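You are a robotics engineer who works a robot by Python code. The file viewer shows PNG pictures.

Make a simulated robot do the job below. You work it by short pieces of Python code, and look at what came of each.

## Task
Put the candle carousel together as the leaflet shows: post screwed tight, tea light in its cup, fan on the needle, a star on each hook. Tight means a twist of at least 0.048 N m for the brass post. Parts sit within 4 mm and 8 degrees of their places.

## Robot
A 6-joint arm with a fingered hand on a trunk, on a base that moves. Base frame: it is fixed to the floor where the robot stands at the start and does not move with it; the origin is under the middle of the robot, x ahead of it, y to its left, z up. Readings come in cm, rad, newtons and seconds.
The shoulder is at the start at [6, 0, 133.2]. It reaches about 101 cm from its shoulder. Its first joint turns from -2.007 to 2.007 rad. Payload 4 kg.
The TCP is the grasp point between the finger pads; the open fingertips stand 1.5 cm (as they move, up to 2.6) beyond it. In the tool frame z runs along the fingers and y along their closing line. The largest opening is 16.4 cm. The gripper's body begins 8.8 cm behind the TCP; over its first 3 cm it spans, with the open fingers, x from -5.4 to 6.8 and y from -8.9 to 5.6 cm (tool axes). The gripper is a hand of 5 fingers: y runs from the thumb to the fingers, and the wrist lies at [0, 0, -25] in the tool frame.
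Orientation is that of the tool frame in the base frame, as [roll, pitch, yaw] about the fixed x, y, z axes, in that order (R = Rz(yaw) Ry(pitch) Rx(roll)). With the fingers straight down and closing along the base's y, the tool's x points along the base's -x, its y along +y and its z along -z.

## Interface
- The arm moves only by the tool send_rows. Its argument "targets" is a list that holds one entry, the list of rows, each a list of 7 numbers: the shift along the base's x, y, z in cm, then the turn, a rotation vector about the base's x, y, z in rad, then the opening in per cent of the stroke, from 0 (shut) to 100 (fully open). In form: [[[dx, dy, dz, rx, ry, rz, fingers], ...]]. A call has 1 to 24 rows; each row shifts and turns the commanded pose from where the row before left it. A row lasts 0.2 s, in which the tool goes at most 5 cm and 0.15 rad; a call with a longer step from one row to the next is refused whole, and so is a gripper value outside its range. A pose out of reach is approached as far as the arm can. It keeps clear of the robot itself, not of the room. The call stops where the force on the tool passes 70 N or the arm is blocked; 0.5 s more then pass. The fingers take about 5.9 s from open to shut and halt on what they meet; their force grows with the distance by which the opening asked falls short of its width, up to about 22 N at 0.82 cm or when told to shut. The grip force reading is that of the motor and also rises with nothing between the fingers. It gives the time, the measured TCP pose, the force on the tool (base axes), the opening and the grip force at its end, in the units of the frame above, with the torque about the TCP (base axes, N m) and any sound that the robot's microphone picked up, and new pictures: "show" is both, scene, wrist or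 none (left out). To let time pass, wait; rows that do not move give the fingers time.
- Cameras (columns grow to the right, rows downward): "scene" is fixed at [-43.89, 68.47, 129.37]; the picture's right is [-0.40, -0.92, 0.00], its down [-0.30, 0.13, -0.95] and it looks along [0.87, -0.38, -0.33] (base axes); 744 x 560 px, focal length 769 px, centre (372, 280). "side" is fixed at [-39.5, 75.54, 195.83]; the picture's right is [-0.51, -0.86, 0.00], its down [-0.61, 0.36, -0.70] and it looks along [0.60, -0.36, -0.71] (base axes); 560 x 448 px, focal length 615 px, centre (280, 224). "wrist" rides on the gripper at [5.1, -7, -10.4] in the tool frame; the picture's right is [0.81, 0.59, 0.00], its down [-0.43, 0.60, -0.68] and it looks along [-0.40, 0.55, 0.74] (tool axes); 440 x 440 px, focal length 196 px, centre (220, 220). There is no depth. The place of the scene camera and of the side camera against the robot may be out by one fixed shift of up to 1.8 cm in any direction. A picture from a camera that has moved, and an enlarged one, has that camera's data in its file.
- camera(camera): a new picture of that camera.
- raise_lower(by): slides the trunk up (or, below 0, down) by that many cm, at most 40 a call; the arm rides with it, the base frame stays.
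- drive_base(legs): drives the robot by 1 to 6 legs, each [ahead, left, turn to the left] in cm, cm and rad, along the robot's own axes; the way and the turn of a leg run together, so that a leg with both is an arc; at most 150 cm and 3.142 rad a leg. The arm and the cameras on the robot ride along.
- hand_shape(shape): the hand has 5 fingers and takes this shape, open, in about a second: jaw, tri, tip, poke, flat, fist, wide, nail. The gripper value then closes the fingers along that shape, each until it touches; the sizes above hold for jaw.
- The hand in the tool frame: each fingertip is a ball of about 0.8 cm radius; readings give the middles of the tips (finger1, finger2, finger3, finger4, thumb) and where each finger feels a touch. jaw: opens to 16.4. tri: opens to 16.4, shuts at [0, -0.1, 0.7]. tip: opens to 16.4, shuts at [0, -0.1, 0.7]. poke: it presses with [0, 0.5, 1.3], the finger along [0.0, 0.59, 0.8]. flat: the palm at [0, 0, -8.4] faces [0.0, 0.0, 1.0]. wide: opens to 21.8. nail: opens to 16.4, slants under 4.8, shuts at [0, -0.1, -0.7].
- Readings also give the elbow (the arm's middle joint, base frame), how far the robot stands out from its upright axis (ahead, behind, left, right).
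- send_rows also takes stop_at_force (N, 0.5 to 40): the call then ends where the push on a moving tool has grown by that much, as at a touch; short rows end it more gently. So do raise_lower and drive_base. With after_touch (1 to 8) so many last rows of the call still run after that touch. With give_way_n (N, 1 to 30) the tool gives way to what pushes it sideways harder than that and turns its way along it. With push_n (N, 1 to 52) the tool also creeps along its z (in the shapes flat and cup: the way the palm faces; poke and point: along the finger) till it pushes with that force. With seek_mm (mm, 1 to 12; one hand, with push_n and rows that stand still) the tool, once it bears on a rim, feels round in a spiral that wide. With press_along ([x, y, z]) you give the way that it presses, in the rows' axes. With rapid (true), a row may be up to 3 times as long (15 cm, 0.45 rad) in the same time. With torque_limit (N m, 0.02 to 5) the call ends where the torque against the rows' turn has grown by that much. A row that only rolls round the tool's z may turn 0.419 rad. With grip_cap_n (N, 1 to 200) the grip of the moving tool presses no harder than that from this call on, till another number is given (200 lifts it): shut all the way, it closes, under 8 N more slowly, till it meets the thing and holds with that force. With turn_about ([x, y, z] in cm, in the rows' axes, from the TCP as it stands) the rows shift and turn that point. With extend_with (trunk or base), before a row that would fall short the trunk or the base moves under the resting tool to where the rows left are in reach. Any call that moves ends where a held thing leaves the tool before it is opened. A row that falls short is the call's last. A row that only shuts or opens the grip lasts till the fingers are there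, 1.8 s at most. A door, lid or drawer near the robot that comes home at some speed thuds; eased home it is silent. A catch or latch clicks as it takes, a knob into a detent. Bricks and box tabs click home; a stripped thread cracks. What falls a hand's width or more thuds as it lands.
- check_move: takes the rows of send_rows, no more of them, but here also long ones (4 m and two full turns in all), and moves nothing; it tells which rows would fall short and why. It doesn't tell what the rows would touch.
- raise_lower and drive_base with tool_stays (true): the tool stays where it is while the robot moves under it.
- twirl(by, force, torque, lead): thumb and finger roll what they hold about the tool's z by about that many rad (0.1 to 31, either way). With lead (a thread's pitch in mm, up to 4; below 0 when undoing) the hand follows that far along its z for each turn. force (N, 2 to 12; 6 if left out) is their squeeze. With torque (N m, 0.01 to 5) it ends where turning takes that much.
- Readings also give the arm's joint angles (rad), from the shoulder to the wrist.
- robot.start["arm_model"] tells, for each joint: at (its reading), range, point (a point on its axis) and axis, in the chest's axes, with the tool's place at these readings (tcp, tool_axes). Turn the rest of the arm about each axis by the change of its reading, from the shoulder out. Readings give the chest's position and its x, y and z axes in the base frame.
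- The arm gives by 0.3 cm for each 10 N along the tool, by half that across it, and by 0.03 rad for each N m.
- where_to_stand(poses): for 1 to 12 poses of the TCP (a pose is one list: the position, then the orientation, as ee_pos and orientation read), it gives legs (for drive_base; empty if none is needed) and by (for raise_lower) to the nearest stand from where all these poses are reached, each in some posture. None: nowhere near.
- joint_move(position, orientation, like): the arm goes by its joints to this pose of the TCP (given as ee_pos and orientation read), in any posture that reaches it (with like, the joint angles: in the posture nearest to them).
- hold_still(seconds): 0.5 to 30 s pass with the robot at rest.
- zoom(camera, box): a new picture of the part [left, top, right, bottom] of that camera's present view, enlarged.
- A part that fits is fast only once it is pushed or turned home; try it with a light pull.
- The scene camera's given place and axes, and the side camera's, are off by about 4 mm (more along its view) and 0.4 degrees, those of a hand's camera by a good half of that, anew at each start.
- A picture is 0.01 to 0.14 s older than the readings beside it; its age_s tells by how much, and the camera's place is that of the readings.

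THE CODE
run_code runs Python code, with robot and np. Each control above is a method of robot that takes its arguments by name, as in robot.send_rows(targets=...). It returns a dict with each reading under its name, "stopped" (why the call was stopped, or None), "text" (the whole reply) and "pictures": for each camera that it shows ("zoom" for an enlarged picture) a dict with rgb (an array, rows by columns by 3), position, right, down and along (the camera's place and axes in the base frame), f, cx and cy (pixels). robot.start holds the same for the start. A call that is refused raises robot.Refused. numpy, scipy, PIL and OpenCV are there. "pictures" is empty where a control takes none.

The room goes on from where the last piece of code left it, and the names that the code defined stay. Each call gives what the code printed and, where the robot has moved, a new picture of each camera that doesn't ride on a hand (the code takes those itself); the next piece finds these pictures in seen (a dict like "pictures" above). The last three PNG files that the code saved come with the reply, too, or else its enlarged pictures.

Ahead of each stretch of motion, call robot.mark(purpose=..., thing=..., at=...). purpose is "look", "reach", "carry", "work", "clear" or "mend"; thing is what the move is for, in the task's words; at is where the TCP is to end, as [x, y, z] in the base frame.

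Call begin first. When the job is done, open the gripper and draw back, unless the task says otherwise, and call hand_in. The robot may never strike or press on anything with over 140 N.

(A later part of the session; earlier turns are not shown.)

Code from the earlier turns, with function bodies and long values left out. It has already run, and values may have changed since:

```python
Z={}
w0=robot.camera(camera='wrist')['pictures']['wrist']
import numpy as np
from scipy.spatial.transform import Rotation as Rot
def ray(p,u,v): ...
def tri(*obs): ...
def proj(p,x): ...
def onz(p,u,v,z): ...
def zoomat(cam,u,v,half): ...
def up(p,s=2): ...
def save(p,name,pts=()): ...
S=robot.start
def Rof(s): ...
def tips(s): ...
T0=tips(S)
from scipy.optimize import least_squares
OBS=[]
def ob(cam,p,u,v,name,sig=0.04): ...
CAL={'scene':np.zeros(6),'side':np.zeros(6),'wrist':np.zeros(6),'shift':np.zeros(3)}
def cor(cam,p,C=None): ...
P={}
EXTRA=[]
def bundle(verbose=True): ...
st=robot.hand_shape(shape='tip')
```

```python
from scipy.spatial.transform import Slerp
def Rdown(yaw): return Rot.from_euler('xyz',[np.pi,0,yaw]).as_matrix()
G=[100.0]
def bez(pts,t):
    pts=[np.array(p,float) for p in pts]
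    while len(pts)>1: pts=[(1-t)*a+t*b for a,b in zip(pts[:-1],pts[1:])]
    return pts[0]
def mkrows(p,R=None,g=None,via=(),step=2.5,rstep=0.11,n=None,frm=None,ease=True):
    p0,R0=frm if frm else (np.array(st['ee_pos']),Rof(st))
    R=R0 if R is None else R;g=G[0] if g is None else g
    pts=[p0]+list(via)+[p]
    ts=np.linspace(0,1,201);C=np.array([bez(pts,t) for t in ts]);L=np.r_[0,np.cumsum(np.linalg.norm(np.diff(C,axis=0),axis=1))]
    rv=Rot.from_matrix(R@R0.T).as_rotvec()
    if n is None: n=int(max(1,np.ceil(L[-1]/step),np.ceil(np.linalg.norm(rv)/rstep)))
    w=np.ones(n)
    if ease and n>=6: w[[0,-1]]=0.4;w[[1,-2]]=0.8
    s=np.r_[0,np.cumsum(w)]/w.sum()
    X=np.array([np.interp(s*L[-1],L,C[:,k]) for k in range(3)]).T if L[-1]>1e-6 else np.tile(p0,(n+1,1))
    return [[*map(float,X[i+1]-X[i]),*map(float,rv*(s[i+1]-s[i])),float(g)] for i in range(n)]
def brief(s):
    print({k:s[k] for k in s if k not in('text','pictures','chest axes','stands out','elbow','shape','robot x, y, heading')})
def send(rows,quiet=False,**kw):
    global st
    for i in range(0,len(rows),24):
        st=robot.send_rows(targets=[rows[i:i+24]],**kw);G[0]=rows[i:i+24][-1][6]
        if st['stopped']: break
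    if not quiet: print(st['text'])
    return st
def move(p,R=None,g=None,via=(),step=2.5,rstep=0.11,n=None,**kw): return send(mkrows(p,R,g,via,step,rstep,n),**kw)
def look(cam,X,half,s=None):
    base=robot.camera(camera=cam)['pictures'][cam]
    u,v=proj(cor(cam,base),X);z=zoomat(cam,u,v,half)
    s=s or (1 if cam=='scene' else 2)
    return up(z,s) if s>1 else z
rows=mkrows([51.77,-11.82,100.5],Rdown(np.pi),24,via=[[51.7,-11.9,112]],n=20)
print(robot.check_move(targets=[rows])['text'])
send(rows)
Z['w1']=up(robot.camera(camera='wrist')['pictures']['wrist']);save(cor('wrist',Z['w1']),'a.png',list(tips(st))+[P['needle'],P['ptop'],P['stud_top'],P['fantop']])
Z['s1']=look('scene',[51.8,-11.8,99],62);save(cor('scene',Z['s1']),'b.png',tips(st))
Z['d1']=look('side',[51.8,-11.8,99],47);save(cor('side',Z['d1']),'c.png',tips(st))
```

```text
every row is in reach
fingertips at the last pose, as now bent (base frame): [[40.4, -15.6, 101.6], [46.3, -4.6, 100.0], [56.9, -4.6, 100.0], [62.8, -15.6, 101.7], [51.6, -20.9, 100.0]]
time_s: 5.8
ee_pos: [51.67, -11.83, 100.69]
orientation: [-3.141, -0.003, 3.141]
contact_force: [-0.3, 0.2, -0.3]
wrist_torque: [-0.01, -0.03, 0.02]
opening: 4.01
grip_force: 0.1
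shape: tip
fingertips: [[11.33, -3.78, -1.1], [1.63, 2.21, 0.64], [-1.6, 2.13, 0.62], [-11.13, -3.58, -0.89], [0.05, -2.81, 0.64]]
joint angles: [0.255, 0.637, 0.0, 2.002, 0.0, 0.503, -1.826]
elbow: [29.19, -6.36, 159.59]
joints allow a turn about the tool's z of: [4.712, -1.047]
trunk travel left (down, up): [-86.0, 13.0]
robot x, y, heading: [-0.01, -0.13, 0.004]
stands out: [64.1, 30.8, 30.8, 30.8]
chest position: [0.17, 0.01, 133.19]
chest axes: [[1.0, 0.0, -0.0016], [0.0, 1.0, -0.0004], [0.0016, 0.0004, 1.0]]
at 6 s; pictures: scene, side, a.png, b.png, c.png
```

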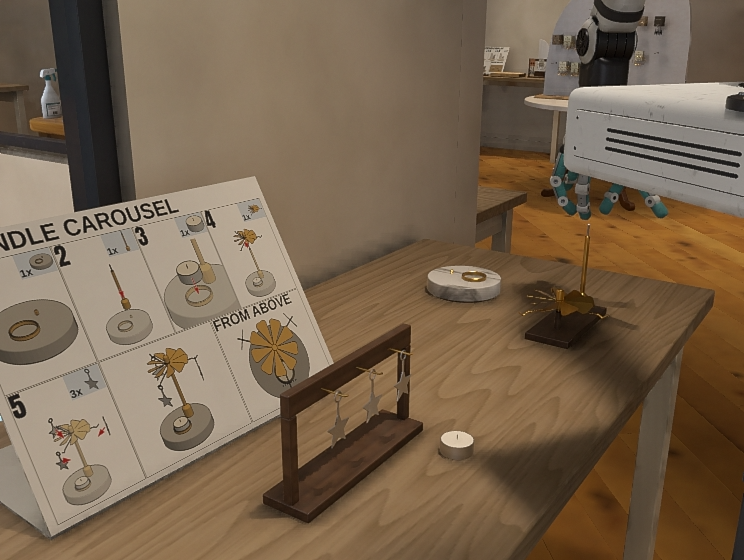

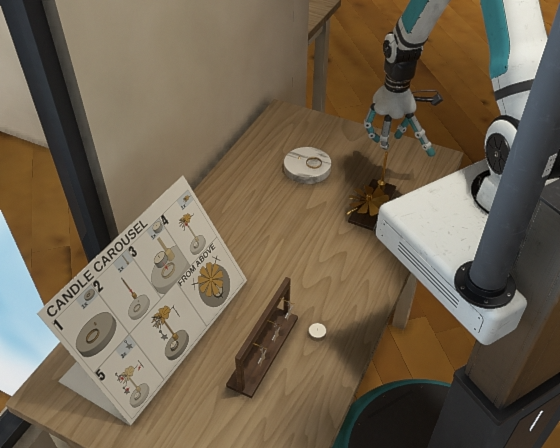

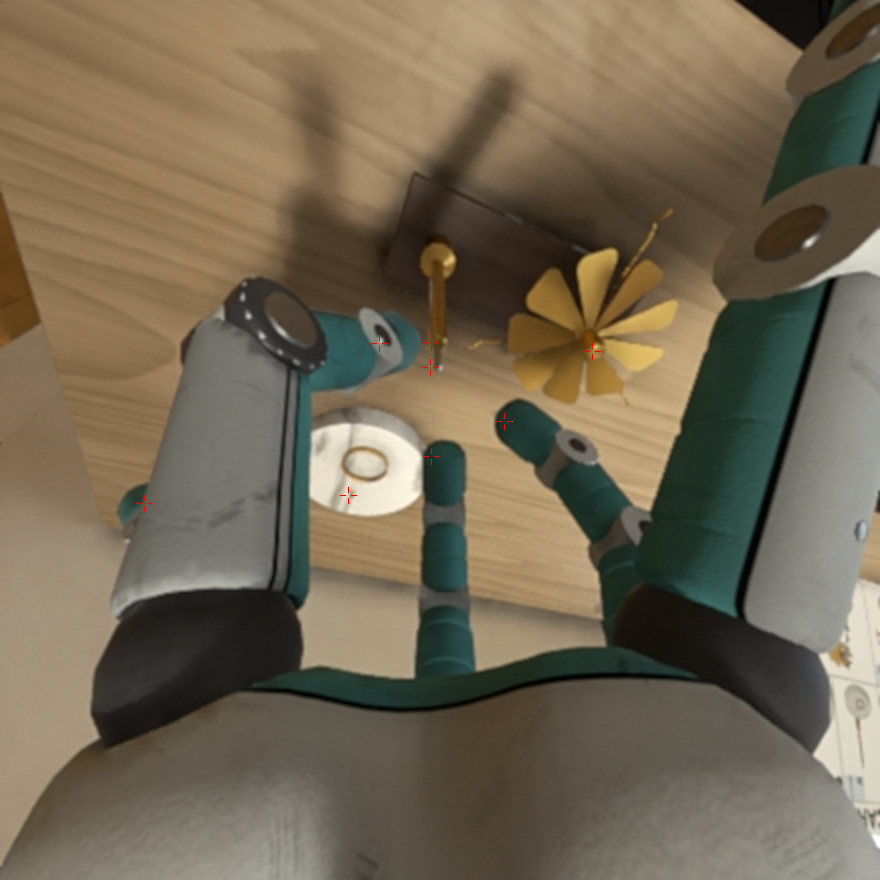

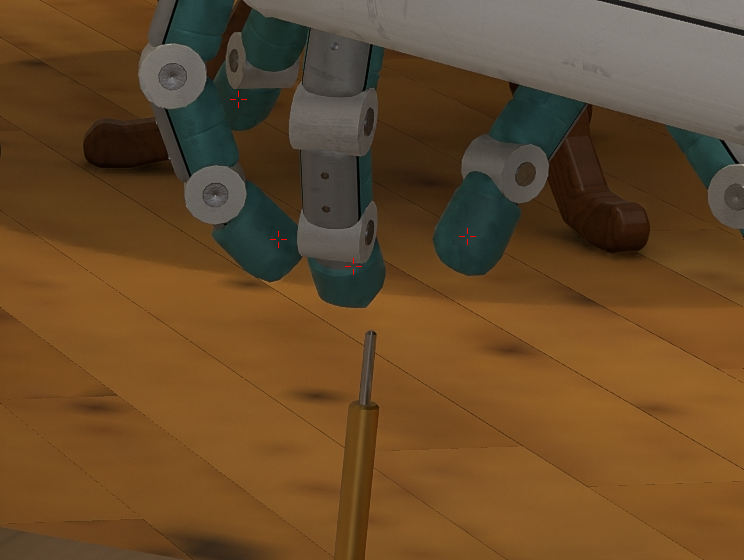

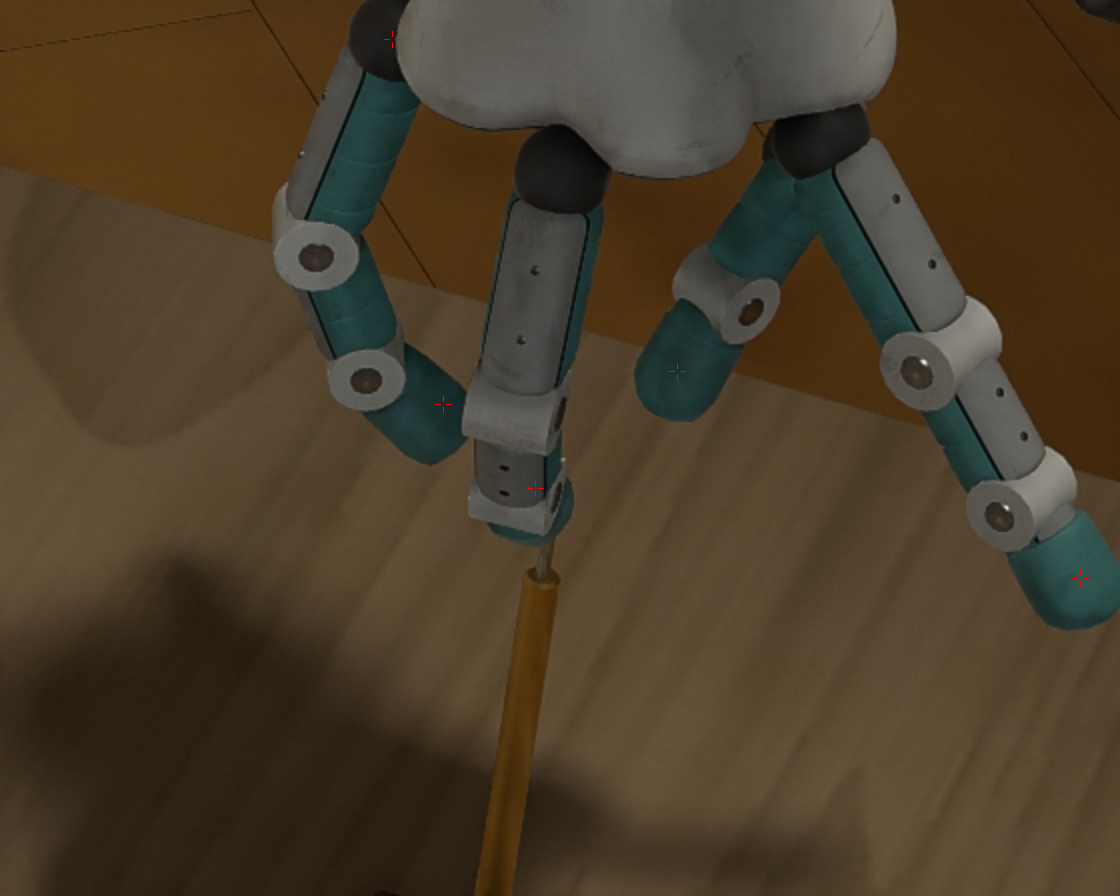

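```python
st1=st
Z['w1post']=up(zoomat('wrist',232,190,55));save(Z['w1post'],'a.png')
Z['w1base']=up(zoomat('wrist',182,232,37));save(Z['w1base'],'b.png')
Z['w1fan']=up(zoomat('wrist',288,154,60));save(Z['w1fan'],'c.png')
for p,s in((w0,S),(Z['w1'],st)):
    R=Rof(s);print(R.T@(p['position']-np.array(s['ee_pos'])),R.T@p['right'],R.T@p['down'],R.T@p['along'])
```

```text
[  5.158  -6.939 -10.64 ] [0.809 0.588 0.001] [-0.432  0.595 -0.678] [-0.4    0.548  0.735]
[  5.258  -6.769 -10.5  ] [0.809 0.588 0.   ] [-0.432  0.595 -0.678] [-0.399  0.549  0.735]
at 6 s; pictures: a.png, b.png, c.png
```

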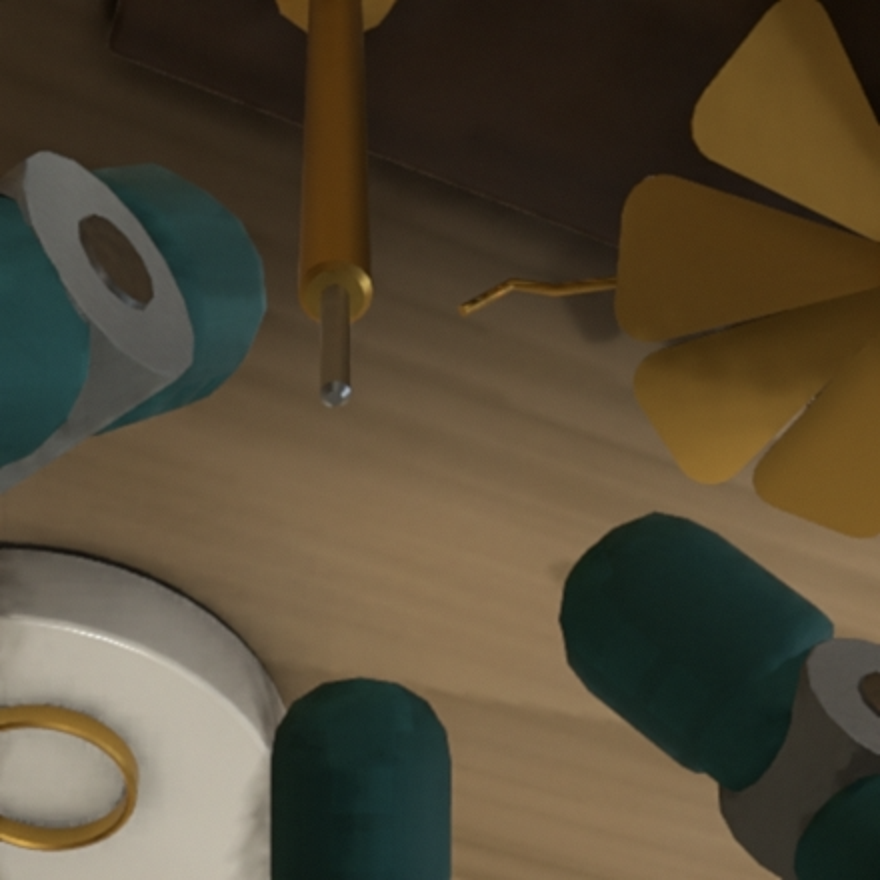

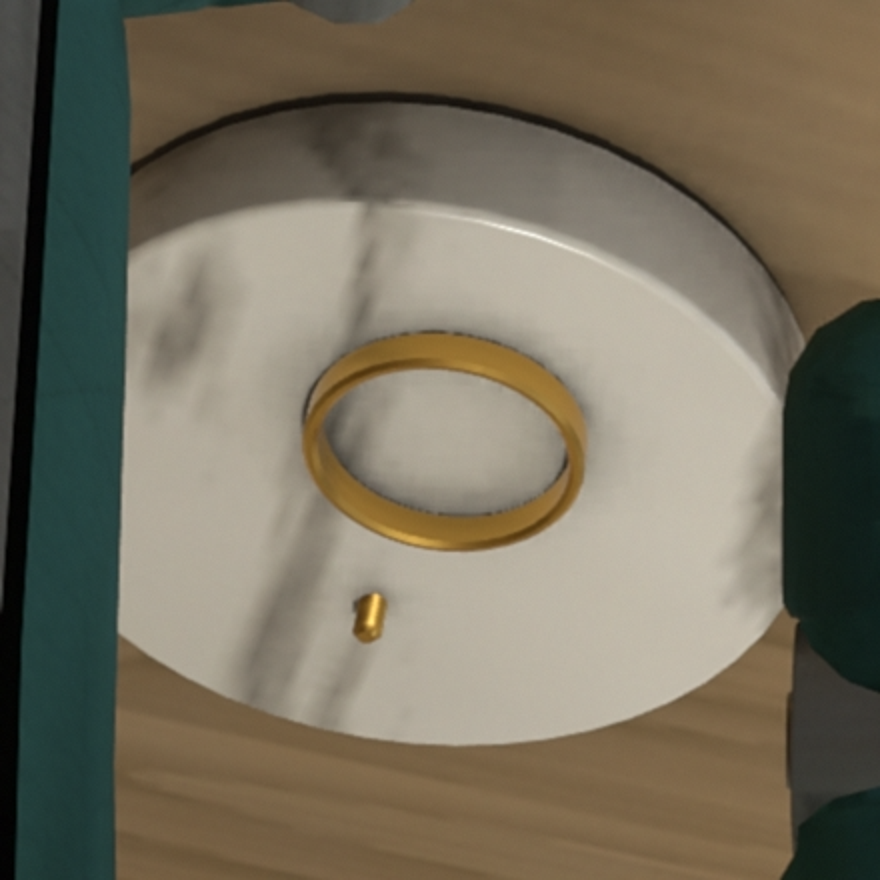

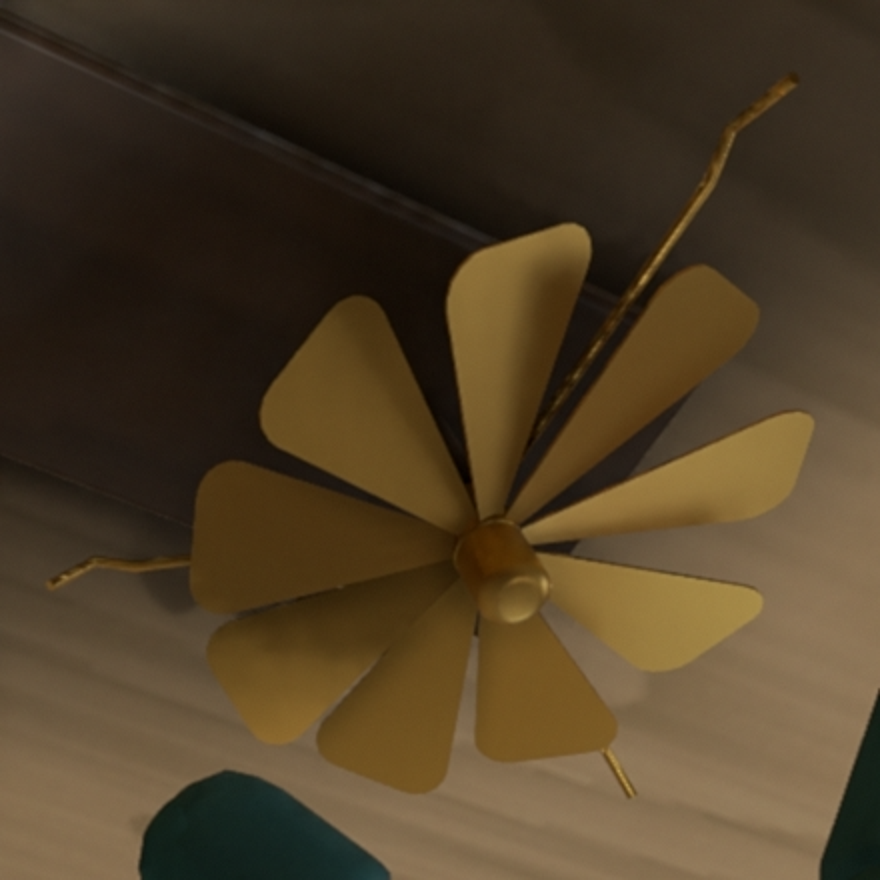

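```python
AM=S['arm_model']
def fk(q):
    T=np.eye(4)
    for i in range(7):
        a=np.array(AM['axis'][i]);
        if np.linalg.norm(a)<.5: continue
        pt=np.array(AM['point'][i]);R=Rot.from_rotvec(a/np.linalg.norm(a)*(q[i]-AM['at'][i])).as_matrix()
        M=np.eye(4);M[:3,:3]=R;M[:3,3]=pt-R@pt;T=T@M
    return T[:3,:3]@np.array(AM['tcp'])+T[:3,3],T[:3,:3]@np.array(AM['tool_axes']).T
print(fk(S['joint angles'])[0],fk(st['joint angles'])[0],w0['position'],Z['w1']['position'])
# commanded pose is tracked from here on
CMD=[np.array([51.62,-11.72,100.7]),Rdown(np.pi)]
def send(rows,quiet=False,**kw):
    global st
    for i in range(0,len(rows),24):
        ch=rows[i:i+24];e0=np.array(st['ee_pos'])
        st=robot.send_rows(targets=[ch],**kw);G[0]=ch[-1][6]
        if st['stopped'] or 'push_n' in kw:
            CMD[0]=np.array(st['ee_pos']);CMD[1]=Rof(st)
            if st['stopped']: break
        else:
            for r in ch: CMD[0]=CMD[0]+r[:3];CMD[1]=Rot.from_rotvec(r[3:6]).as_matrix()@CMD[1]
    if not quiet: print(st['text']);print('CMD',CMD[0],'fk',fk(st['joint angles'])[0])
    return st
def plan(p,R=None,g=None,via=(),step=2.5,rstep=0.11,n=None): return mkrows(p,R,g,via,step,rstep,n,frm=CMD)
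def move(p,R=None,g=None,via=(),step=2.5,rstep=0.11,n=None,**kw): return send(plan(p,R,g,via,step,rstep,n),**kw)
def still(g,n=1): return [[0,0,0,0,0,0,float(g)] for _ in range(n)]
move([51.83,-11.87,93.4],g=11,via=[[51.83,-11.87,98]],n=7)
Z['w2post']=up(zoomat('wrist',222,200,55));save(Z['w2post'],'a.png')
Z['s2']=look('scene',[51.8,-11.8,93],62);save(cor('scene',Z['s2']),'b.png',tips(st))
```

```text
[ 39.963 -29.197 -17.856] [ 51.385 -11.841 -32.437] [ 35.06 -36.07 125.69] [ 46.44 -18.59 111.21]
time_s: 7.7
ee_pos: [51.77, -12.02, 93.36]
orientation: [-3.141, -0.003, 3.141]
contact_force: [-0.3, 0.4, -0.5]
wrist_torque: [0.0, 0.0, 0.02]
opening: 1.82
grip_force: 0.0
shape: tip
fingertips: [[11.33, -3.78, -1.1], [1.03, 1.31, 0.56], [-1.03, 1.26, 0.6], [-11.29, -3.66, -1.09], [0.06, -1.72, 0.7]]
joint angles: [0.258, 0.819, 0.0, 1.939, 0.0, 0.384, -1.829]
elbow: [33.44, -7.25, 154.75]
joints allow a turn about the tool's z of: [4.712, -1.047]
trunk travel left (down, up): [-86.0, 13.0]
robot x, y, heading: [-0.01, -0.13, 0.004]
stands out: [64.4, 30.8, 30.8, 30.8]
chest position: [0.18, -0.0, 133.19]
chest axes: [[1.0, 0.0, -0.0017], [0.0, 1.0, -0.0003], [0.0017, 0.0003, 1.0]]
CMD [ 51.83 -11.87  93.4 ] fk [ 51.519 -12.022 -39.711]
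at 8 s; pictures: scene, side, a.png, b.png
```

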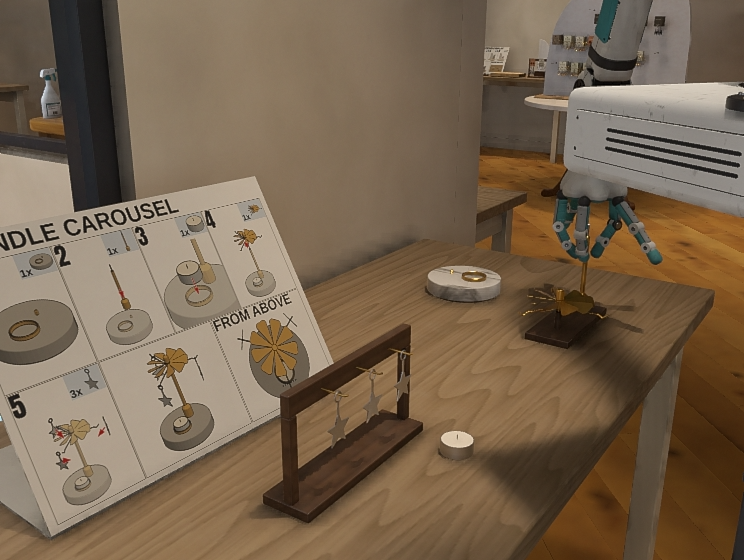

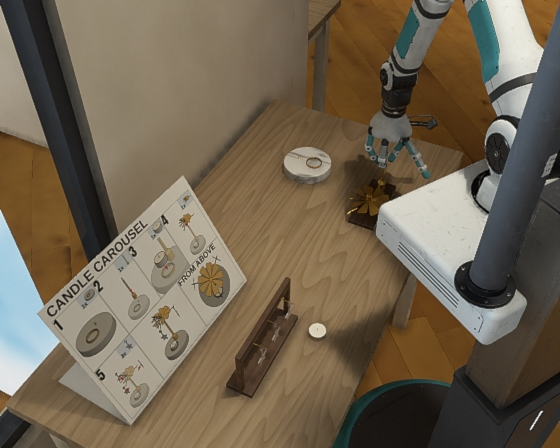

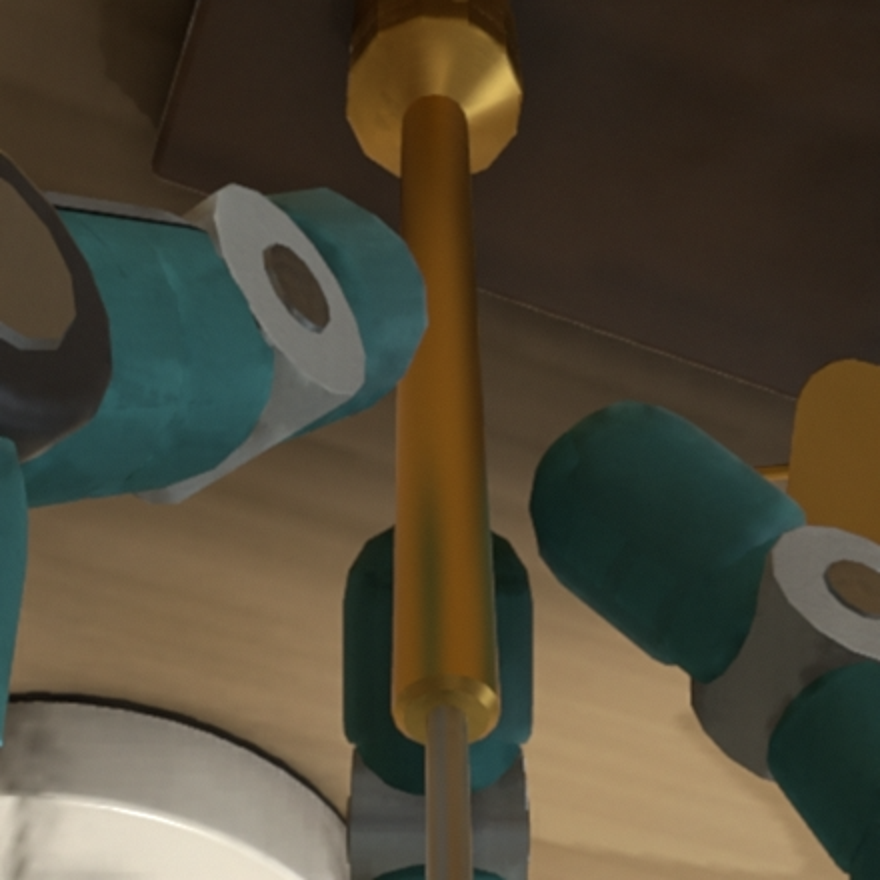

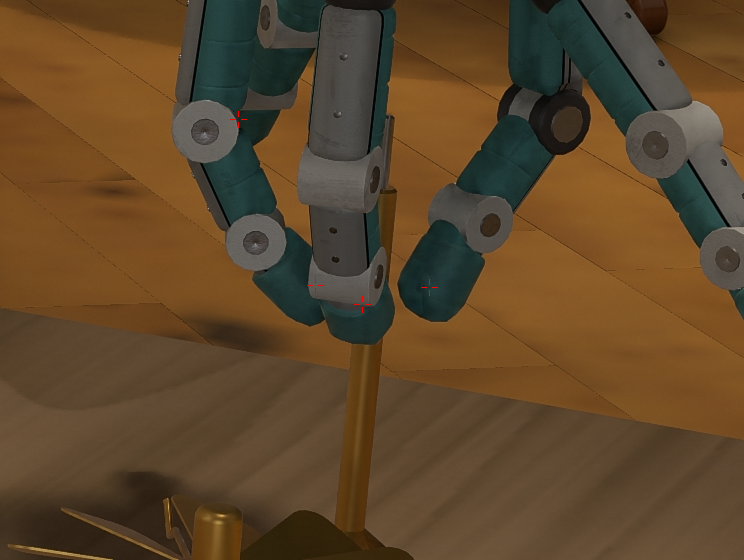

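```python
send(still(0,2),grip_cap_n=12)
Z['w3post']=up(zoomat('wrist',222,200,55));save(Z['w3post'],'a.png')
Z['s3']=look('scene',[51.8,-11.8,93],62);save(cor('scene',Z['s3']),'b.png',tips(st))
```

```text
time_s: 9.4
ee_pos: [51.78, -12.02, 93.36]
orientation: [-3.141, -0.003, 3.141]
contact_force: [-0.5, 0.2, 0.8]
mean force: [0.09, -0.05, 0.22]
wrist_torque: [0.05, -0.03, 0.0]
opening: 0.45
grip_force: 9.9
shape: tip
fingertips: [[9.95, -3.21, -0.05], [0.55, 0.66, 0.59], [-0.63, 0.85, 0.59], [-9.85, -3.21, -0.05], [0.04, -1.0, 0.64]]
touch: [-, [0.12, 0.34, 0.63], [-0.35, 0.39, 0.6], -, [-0.08, -0.28, 0.61]]
joint angles: [0.258, 0.819, 0.0, 1.939, 0.0, 0.384, -1.829]
elbow: [33.44, -7.25, 154.75]
joints allow a turn about the tool's z of: [4.712, -1.047]
trunk travel left (down, up): [-86.0, 13.0]
robot x, y, heading: [-0.01, -0.13, 0.004]
stands out: [62.9, 30.8, 30.8, 30.8]
chest position: [0.19, -0.0, 133.19]
chest axes: [[1.0, 0.0, -0.0018], [0.0, 1.0, -0.0003], [0.0018, 0.0003, 1.0]]
CMD [ 51.83 -11.87  93.4 ] fk [ 51.519 -12.022 -39.711]
at 9 s; pictures: scene, side, a.png, b.png
```

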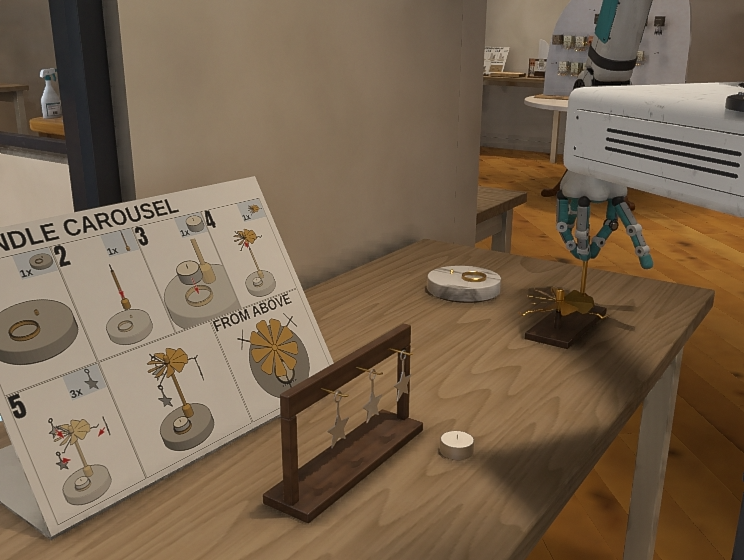

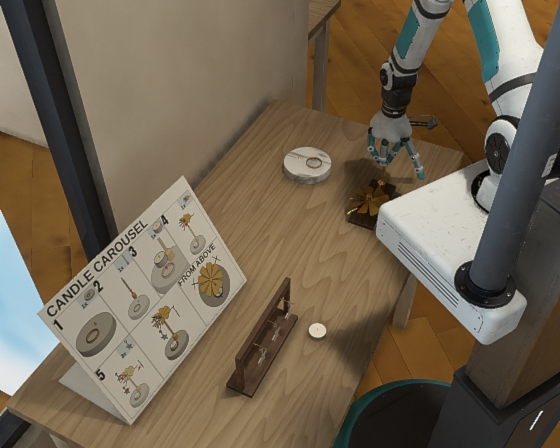

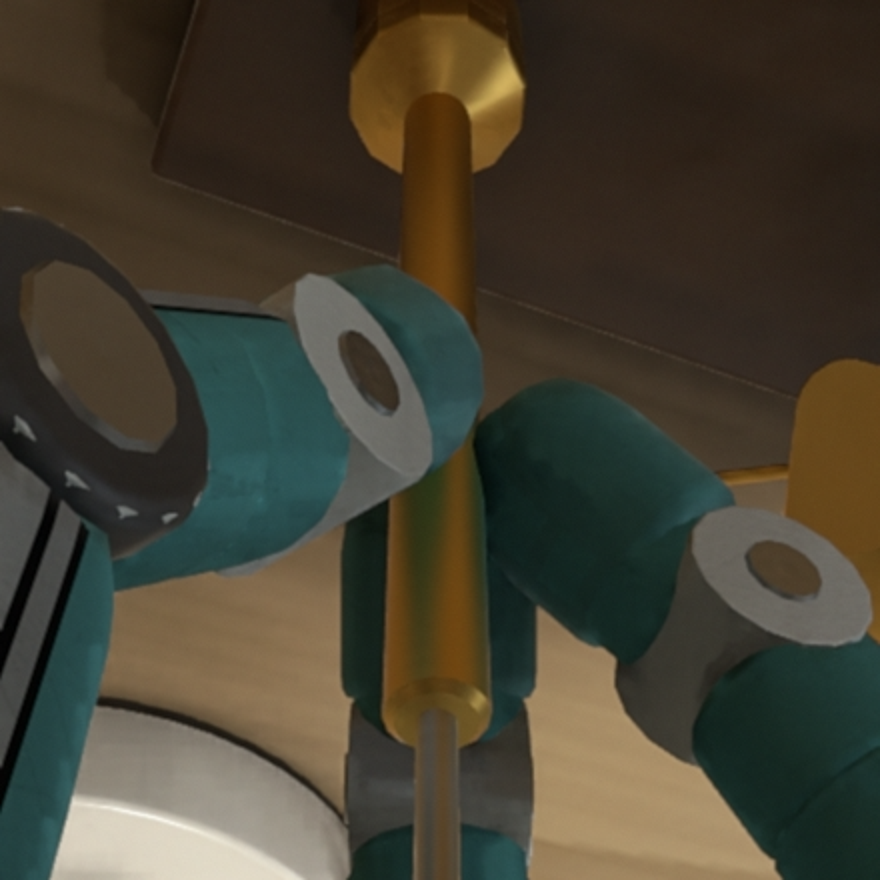

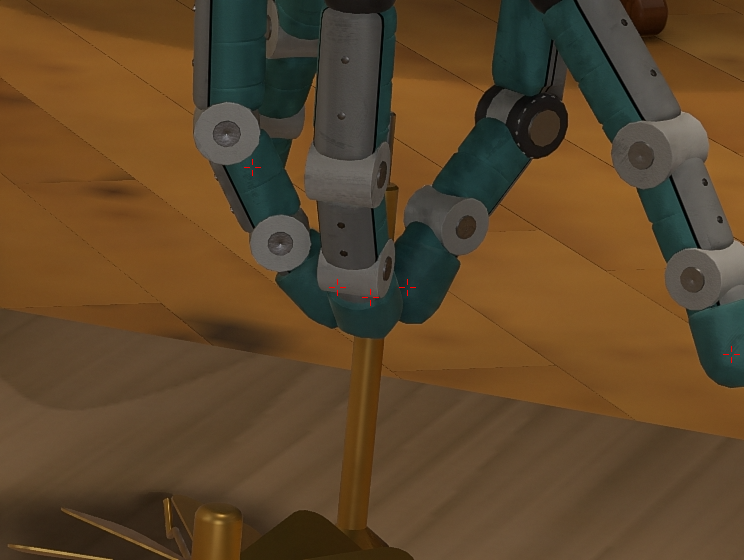

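```python
def pkey(p): return tuple(np.round(p['position'],2))
NU={}
def cor(cam,p,C=None,N=None):
    C=C or CAL;N=NU if N is None else N;c=C[cam].copy();q=dict(p)
    A=np.array([p['right'],p['down'],p['along']]).T
    U,_,Vt=np.linalg.svd(A);A=U@Vt
    if cam=='wrist': c=c+N.get(pkey(p),0)
    q['position']=np.array(p['position'])+A@c[:3]+(C['shift'] if cam!='wrist' else 0)
    B=A@Rot.from_rotvec(c[3:]).as_matrix()
    q['right'],q['down'],q['along']=B.T
    return q
def bundle(verbose=True,show=None):
    names=sorted({o[4] for o in OBS if isinstance(o[4],str)})
    keys=sorted({pkey(o[1]) for o in OBS if o[0]=='wrist'})
    x0=[CAL['scene'],CAL['side'],CAL['wrist'],CAL['shift']]
    for n in names:
        x0.append(P[n] if n in P else tri(*[(cor(o[0],o[1]),o[2],o[3]) for o in OBS if isinstance(o[4],str) and o[4]==n])[0])
    for k in keys: x0.append(NU.get(k,np.zeros(6)))
    x0=np.concatenate(x0);m=21+3*len(names)
    def unpack(x): return {'scene':x[:6],'side':x[6:12],'wrist':x[12:18],'shift':x[18:21]},{n:x[21+3*i:24+3*i] for i,n in enumerate(names)},{k:x[m+6*i:m+6*i+6] for i,k in enumerate(keys)}
    def res(x):
        C,Q,N=unpack(x);r=[];cache={}
        for cam,p,u,v,n,sig in OBS:
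            k=(cam,pkey(p),p['f'],p['cx'],p['cy'])
            if k not in cache: cache[k]=cor(cam,p,C,N)
            q=cache[k];X=Q[n] if isinstance(n,str) else n
            z=(X-q['position'])@q['along']
            r+=list((proj(q,X)-[u,v])*z/q['f']/sig)
        for cam in('scene','side'): r+=list(C[cam]/[.3,.3,.5,.005,.005,.005])
        r+=list((C['wrist']-[-.16,0,0,0,0,0])/[.04,.15,.25,.003,.003,.003]);r+=list(C['shift']/0.9)
        for k in keys: r+=list(N[k]/[.08,.08,.08,.0007,.0007,.0007])
        for e in EXTRA: r+=list(np.atleast_1d(e(Q)))
        return np.array(r)
    s=least_squares(res,x0,loss='soft_l1',f_scale=2,x_scale='jac')
    C,Q,N=unpack(s.x);CAL.update(C);P.update(Q);NU.update(N)
    sd=np.sqrt(np.diag(np.linalg.inv(s.jac.T@s.jac)));_,SQ,_=unpack(sd)
    if verbose:
        for k in CAL: print(k,np.round(CAL[k],4).tolist())
        for k in keys: print('pose',np.array(k),NU[k][:3])
        for n in (show or names): print(n,Q[n],'+-',SQ[n])
        r=res(s.x)[:2*len(OBS)].reshape(-1,2)
        print('rms',np.sqrt((r**2).mean()))
        for o,e in zip(OBS,r):
            if np.abs(e).max()>2: print('big',o[0],o[4],e)
ob('wrist',Z['w1post'],336,396,'needle',.025);ob('wrist',Z['w1post'],336,296,'ptop',.03);ob('wrist',Z['w1post'],464,311,'h2t')
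ob('wrist',Z['w1base'],367,634,'stud_top');ob('wrist',Z['w1base'],372,602,'stud_bot');ob('wrist',Z['w1base'],443.5,457,'cup')
ob('wrist',Z['w1fan'],520,599,'fantop');ob('wrist',Z['w1fan'],794,79,'h3t');ob('wrist',Z['w1fan'],730,132,'h3v');ob('wrist',Z['w1fan'],632,795,'h1t')
T1=tips(st1)
for i,uv in [(4,(470,238)),(2,(270,246)),(1,(347,270))]: ob('scene',Z['s1'],*uv,T1[i],0.15)
for i,uv in [(4,(677,378)),(0,(1075,583))]: ob('side',Z['d1'],*uv,T1[i],0.15)
bundle()
# foot bottom: near rim in w0post
o,d=ray(cor('wrist',Z['w0post']),411,253)
for z in (82.8,83.0,83.2,83.4): print(z,np.linalg.norm((o+d*(z-o[2])/d[2]-P['pcone'])[:2]))
print('foot r',50/2332.6*((P['pcone']-w0['position'])@w0['along']))
```

```text
scene [0.0609, -0.0672, -0.0029, 0.0046, -0.0017, -0.0036]
side [0.0268, 0.0973, 0.2315, 0.0003, 0.0026, 0.0065]
wrist [-0.1609, 0.0241, 0.2423, -0.0002, 0.0043, 0.0006]
shift [-0.2635, -0.7947, -0.5849]
pose [ 35.06 -36.07 125.69] [0.09  0.047 0.016]
pose [ 46.44 -18.59 111.21] [-0.096 -0.039  0.007]
cup [68.081 -1.006 85.582] +- [0.148 0.121 0.123]
fantop [46.049 -2.974 89.786] +- [0.107 0.102 0.1  ]
h1t [45.705  4.622 87.299] +- [0.121 0.117 0.112]
h1v [45.722  3.797 86.662] +- [0.123 0.115 0.114]
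h2t [52.822 -6.534 87.275] +- [0.11  0.1   0.106]
h3t [39.575 -7.084 87.277] +- [0.107 0.099 0.104]
h3v [40.333 -6.619 86.613] +- [0.108 0.1   0.106]
needle [ 51.662 -11.831  97.782] +- [0.09  0.085 0.082]
pcone [ 51.668 -11.817  86.084] +- [0.102 0.092 0.106]
pr1 [20.142 45.036 94.464] +- [0.242 0.229 0.199]
pr2 [23.344 39.985 94.424] +- [0.238 0.219 0.203]
pr3 [26.49  34.986 94.457] +- [0.227 0.209 0.197]
pt1 [17.539 43.321 94.638] +- [0.238 0.228 0.197]
pt2 [20.805 38.243 94.583] +- [0.234 0.218 0.203]
pt3 [23.854 33.244 94.639] +- [0.223 0.207 0.195]
ptop [ 51.674 -11.815  95.758] +- [0.092 0.086 0.086]
r1 [18.4   43.98  94.234] +- [0.239 0.228 0.199]
r2 [21.597 38.952 94.229] +- [0.236 0.219 0.204]
r3 [24.771 33.916 94.228] +- [0.225 0.208 0.197]
stud_bot [72.041  1.339 84.924] +- [0.161 0.129 0.131]
stud_top [72.022  1.336 85.721] +- [0.16  0.128 0.129]
teatop [21.932 28.387 84.044] +- [0.208 0.197 0.195]
wick [21.962 28.37  84.631] +- [0.208 0.197 0.194]
rms 0.4839902021789733
82.8 0.6527233326260571
83.0 0.7860125665827783
83.2 0.9193415291069282
83.4 1.0526951248573042
foot r 1.0513284602325432
at 9 s; pictures: none, as the robot has not moved
```

```python
robot.mark(purpose='carry',thing='brass post',at=[72.1,1.3,95.5])
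r1=[[0,0,0.5,0,0,0,0],[0,0,1.0,0,0,0,0],[0,0,1.4,0,0,0,0]]
p1=CMD[0]+[0,0,2.9]
r2=mkrows([72.19,1.29,99.0],None,0,via=[p1+[0,0,5],[70,0,101.5]],frm=(p1,CMD[1]),n=14,ease=False)
r2=r2[:-1]+[[*(np.array(r2[-1][:6])*k),0] for k in (0.65,0.35)]
send(r1+r2)
Z['w4']=look('wrist',[72.03,1.34,88],37);save(Z['w4'],'a.png')
Z['s4']=look('scene',[72.03,1.34,91],62);save(Z['s4'],'b.png')
Z['d4']=look('side',[72.03,1.34,91],47);save(Z['d4'],'c.png')
```

```text
time_s: 13.5
ee_pos: [72.16, 1.37, 98.87]
orientation: [3.14, 0.005, 3.141]
contact_force: [0.0, 0.1, -1.0]
wrist_torque: [0.0, -0.01, 0.01]
opening: 0.31
grip_force: 11.6
shape: tip
fingertips: [[8.9, -2.9, 0.47], [0.59, 0.82, 0.74], [-0.59, 0.84, 0.71], [-9.01, -2.84, 0.48], [-0.12, -0.78, 0.64]]
touch: [-, [0.09, 0.53, 0.72], [-0.33, 0.36, 0.76], -, [-0.07, -0.33, 0.59]]
joint angles: [-0.017, 1.045, 0.0, 1.236, 0.003, 0.852, -1.555]
elbow: [38.56, 0.46, 147.56]
joints allow a turn about the tool's z of: [4.538, -1.396]
trunk travel left (down, up): [-86.0, 13.0]
robot x, y, heading: [-0.01, -0.13, 0.004]
stands out: [82.2, 30.8, 30.8, 30.8]
chest position: [0.3, 0.13, 133.25]
chest axes: [[1.0, 0.0, -0.0024], [0.0, 1.0, -0.0009], [0.0024, 0.0009, 1.0]]
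CMD [72.19  1.29 99.  ] fk [ 71.777   1.187 -33.98 ]
at 14 s; pictures: scene, side, a.png, b.png, c.png
```

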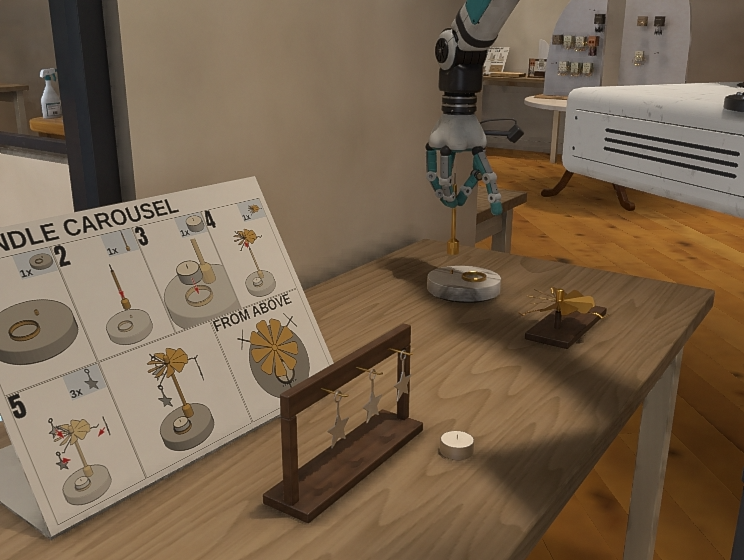

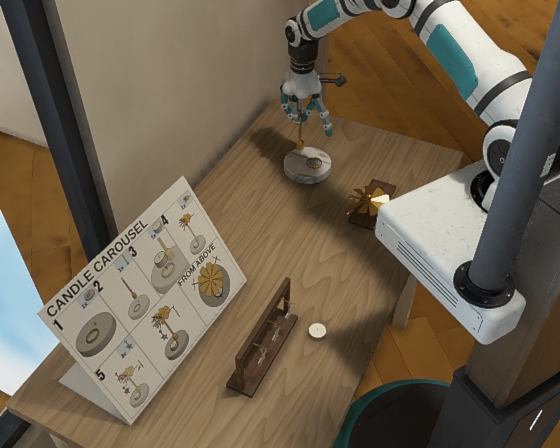

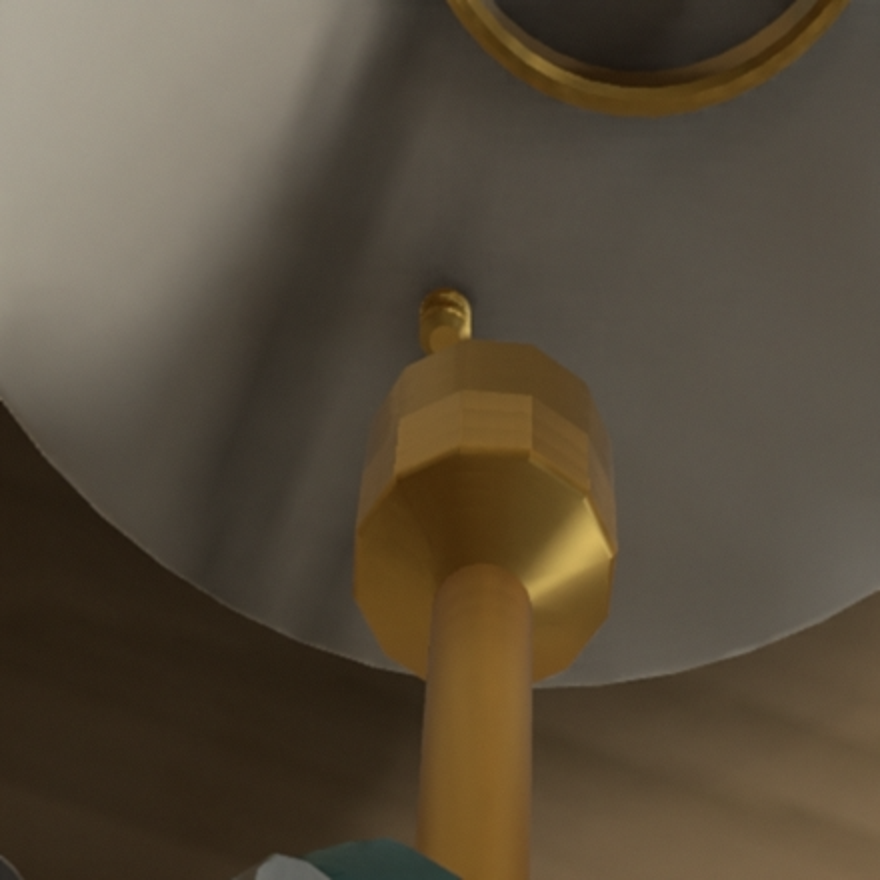

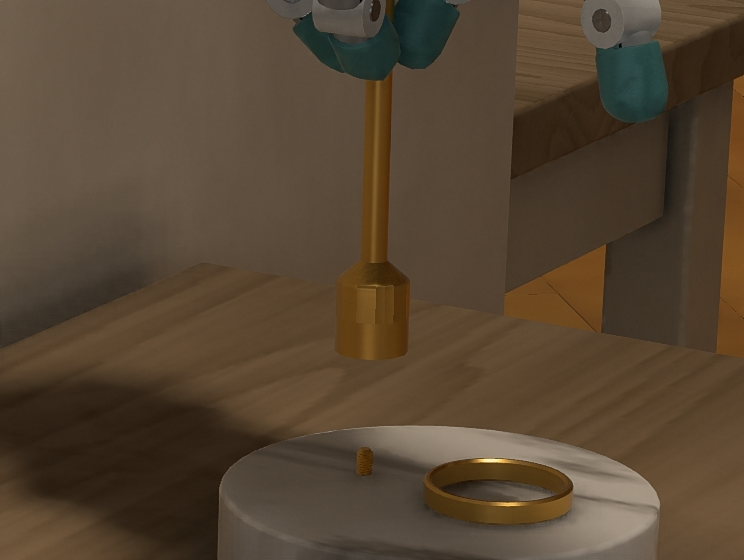

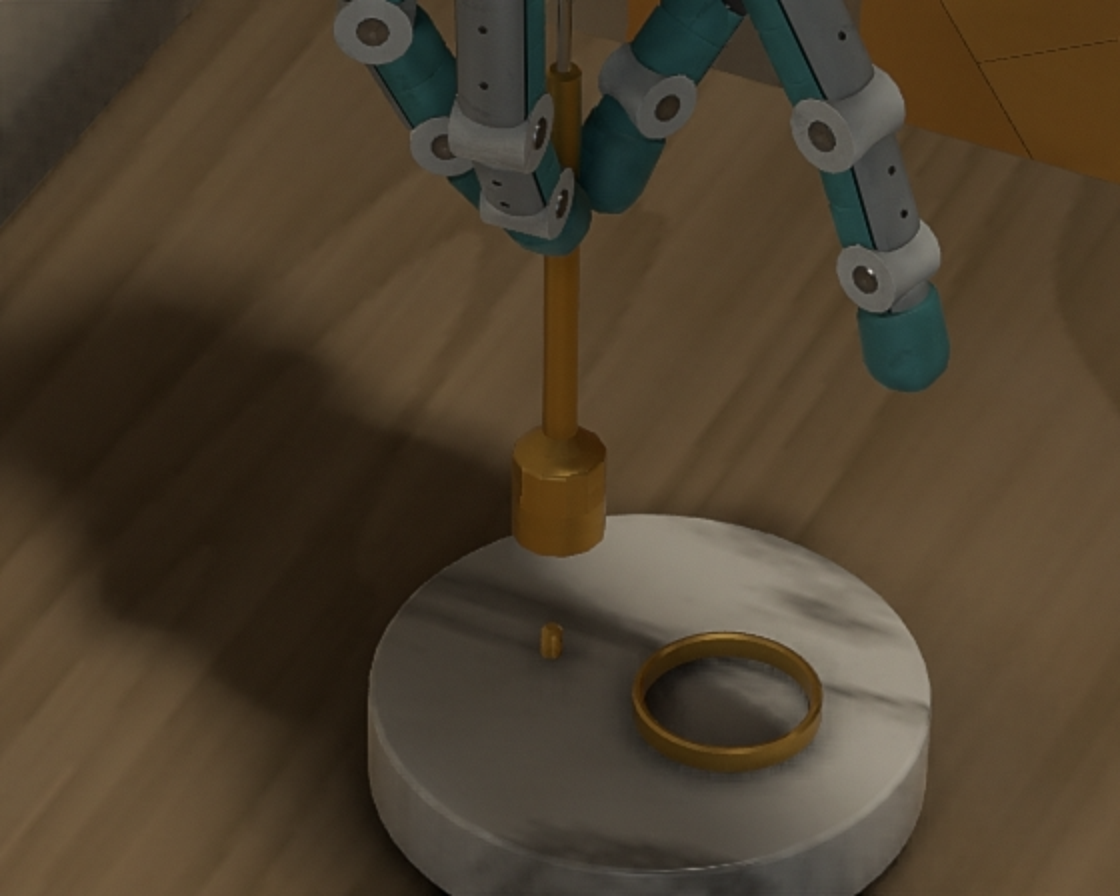

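```python
ob('wrist',Z['w4'],444,337,'stud_top',.02);ob('wrist',Z['w4'],445,312,'stud_bot',.03)
ob('scene',Z['s4'],365,448,'stud_top');ob('side',Z['d4'],552,627,'stud_top')
for n,a,b,c in [('foot4',(491,459),(372,349),(558.5,521)),('cone4',(482,611),(374.5,261),(560.5,430))]:
    ob('wrist',Z['w4'],*a,n);ob('scene',Z['s4'],*b,n);ob('side',Z['d4'],*c,n)
bundle(show=['stud_top','stud_bot','foot4','cone4','cup'])
Z['w4b']=up(zoomat('wrist',222,235,55));save(Z['w4b'],'a.png')
Z['s4b']=look('scene',[72.03,1.34,96],62);save(Z['s4b'],'b.png')
```

```text
scene [0.0838, -0.0682, -0.0179, 0.0049, -0.0018, -0.0035]
side [0.0039, 0.0967, 0.2608, 0.0002, 0.0029, 0.0062]
wrist [-0.1608, 0.0211, 0.2537, -0.0005, 0.0046, 0.0005]
shift [-0.2222, -0.8269, -0.6244]
pose [ 35.06 -36.07 125.69] [0.093 0.042 0.017]
pose [ 46.44 -18.59 111.21] [-0.085 -0.042 -0.006]
pose [ 66.86  -5.61 109.32] [-0.008  0.006  0.012]
stud_top [71.989  1.327 85.745] +- [0.106 0.098 0.115]
stud_bot [72.002  1.345 84.954] +- [0.108 0.1   0.118]
foot4 [71.613  1.44  89.058] +- [0.107 0.1   0.115]
cone4 [71.712  1.433 91.732] +- [0.103 0.098 0.108]
cup [68.045 -1.006 85.608] +- [0.104 0.096 0.112]
rms 0.5107535287148267
big side foot4 [0.633 2.103]
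at 14 s; pictures: a.png, b.png
```

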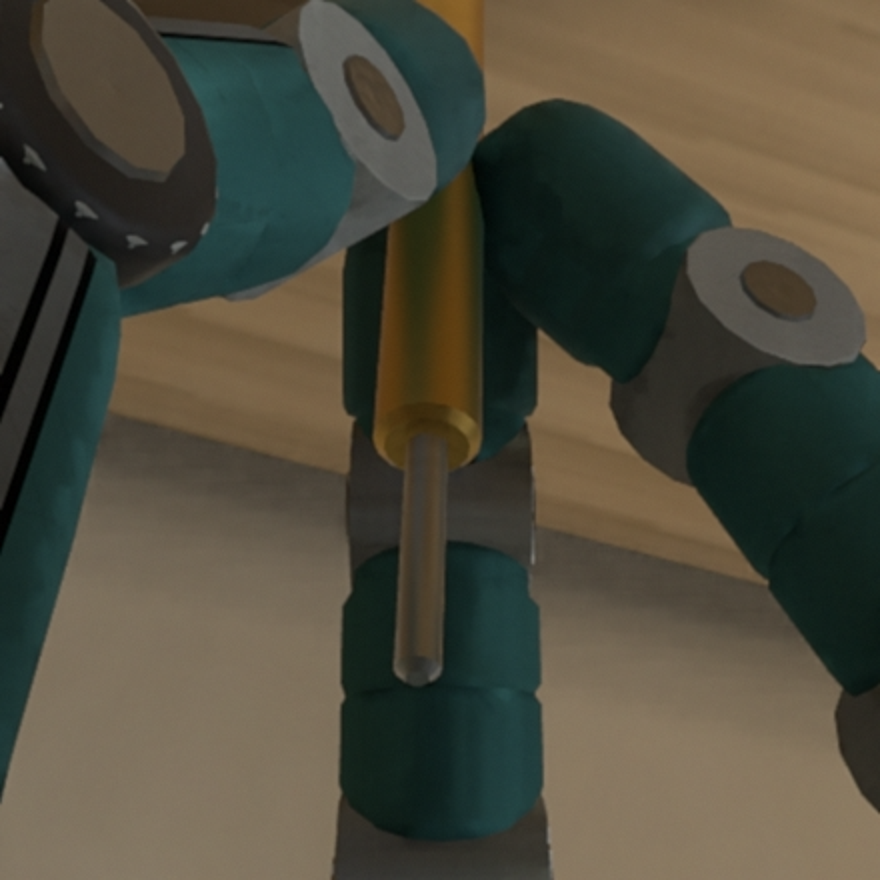

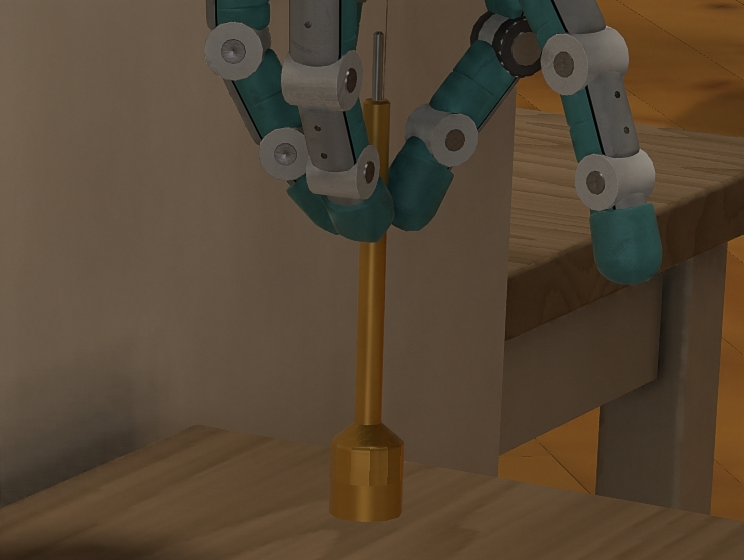

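```python
def T(*o): return tri(*[(cor(c,p),u,v) for c,p,u,v in o])
nd,e=T(('wrist',Z['w4b'],417.5,672),('scene',Z['s4b'],379,32));pt,e2=T(('wrist',Z['w4b'],427.5,444),('scene',Z['s4b'],377.5,101),('side',Z['d4'],566,70))
print(nd,e,pt,e2)
ax=(nd+pt)/2-(P['foot4']+P['cone4'])/2;ax/=np.linalg.norm(ax);rv=np.cross(ax,[0,0,1]);print(ax,rv)
Rr=Rot.from_rotvec(rv).as_matrix()
tcp=P['foot4']+ax*(98.9-P['foot4'][2])/ax[2]
foot_new=tcp+Rr@(P['foot4']-tcp)
d=P['stud_top']+[0,0,0.35]-foot_new;print(d)
move(CMD[0]+d,Rr@CMD[1],n=4)
Z['w5']=look('wrist',[72.03,1.34,85],37);save(cor('wrist',Z['w5']),'a.png',[P['stud_top']])
Z['s5']=look('scene',[72.03,1.34,91],62);save(Z['s5'],'b.png')
Z['d5']=look('side',[72.03,1.34,91],47);save(Z['d5'],'c.png')
```

```text
[ 72.106   1.313 103.361] [0.03, 0.03] [ 72.022   1.334 101.365] [0.01, 0.01, 0.02]
[ 0.034 -0.009  0.999] [-0.009 -0.034  0.   ]
[ 0.046 -0.02  -2.957]
time_s: 14.8
ee_pos: [72.23, 1.21, 95.99]
orientation: [-3.133, 0.039, 3.141]
contact_force: [1.0, 0.2, -1.0]
wrist_torque: [-0.05, -0.03, 0.01]
opening: 0.34
grip_force: 11.4
shape: tip
fingertips: [[8.9, -2.9, 0.47], [0.43, 0.86, 0.86], [-0.59, 0.91, 0.68], [-9.01, -2.84, 0.48], [-0.12, -0.78, 0.64]]
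touch: [-, [0.09, 0.41, 0.69], [-0.26, 0.38, 0.68], -, [-0.05, -0.36, 0.62]]
joint angles: [-0.019, 1.086, 0.0, 1.246, -0.01, 0.77, -1.543]
elbow: [39.1, 0.63, 146.38]
joints allow a turn about the tool's z of: [4.538, -1.396]
trunk travel left (down, up): [-86.0, 13.0]
robot x, y, heading: [-0.01, -0.13, 0.004]
stands out: [82.4, 30.8, 30.8, 30.8]
chest position: [0.3, 0.12, 133.25]
chest axes: [[1.0, 0.0, -0.0024], [0.0, 1.0, -0.0008], [0.0024, 0.0008, 1.0]]
CMD [72.236  1.27  96.043] fk [ 71.881   1.089 -36.965]
at 15 s; pictures: scene, side, a.png, b.png, c.png
```

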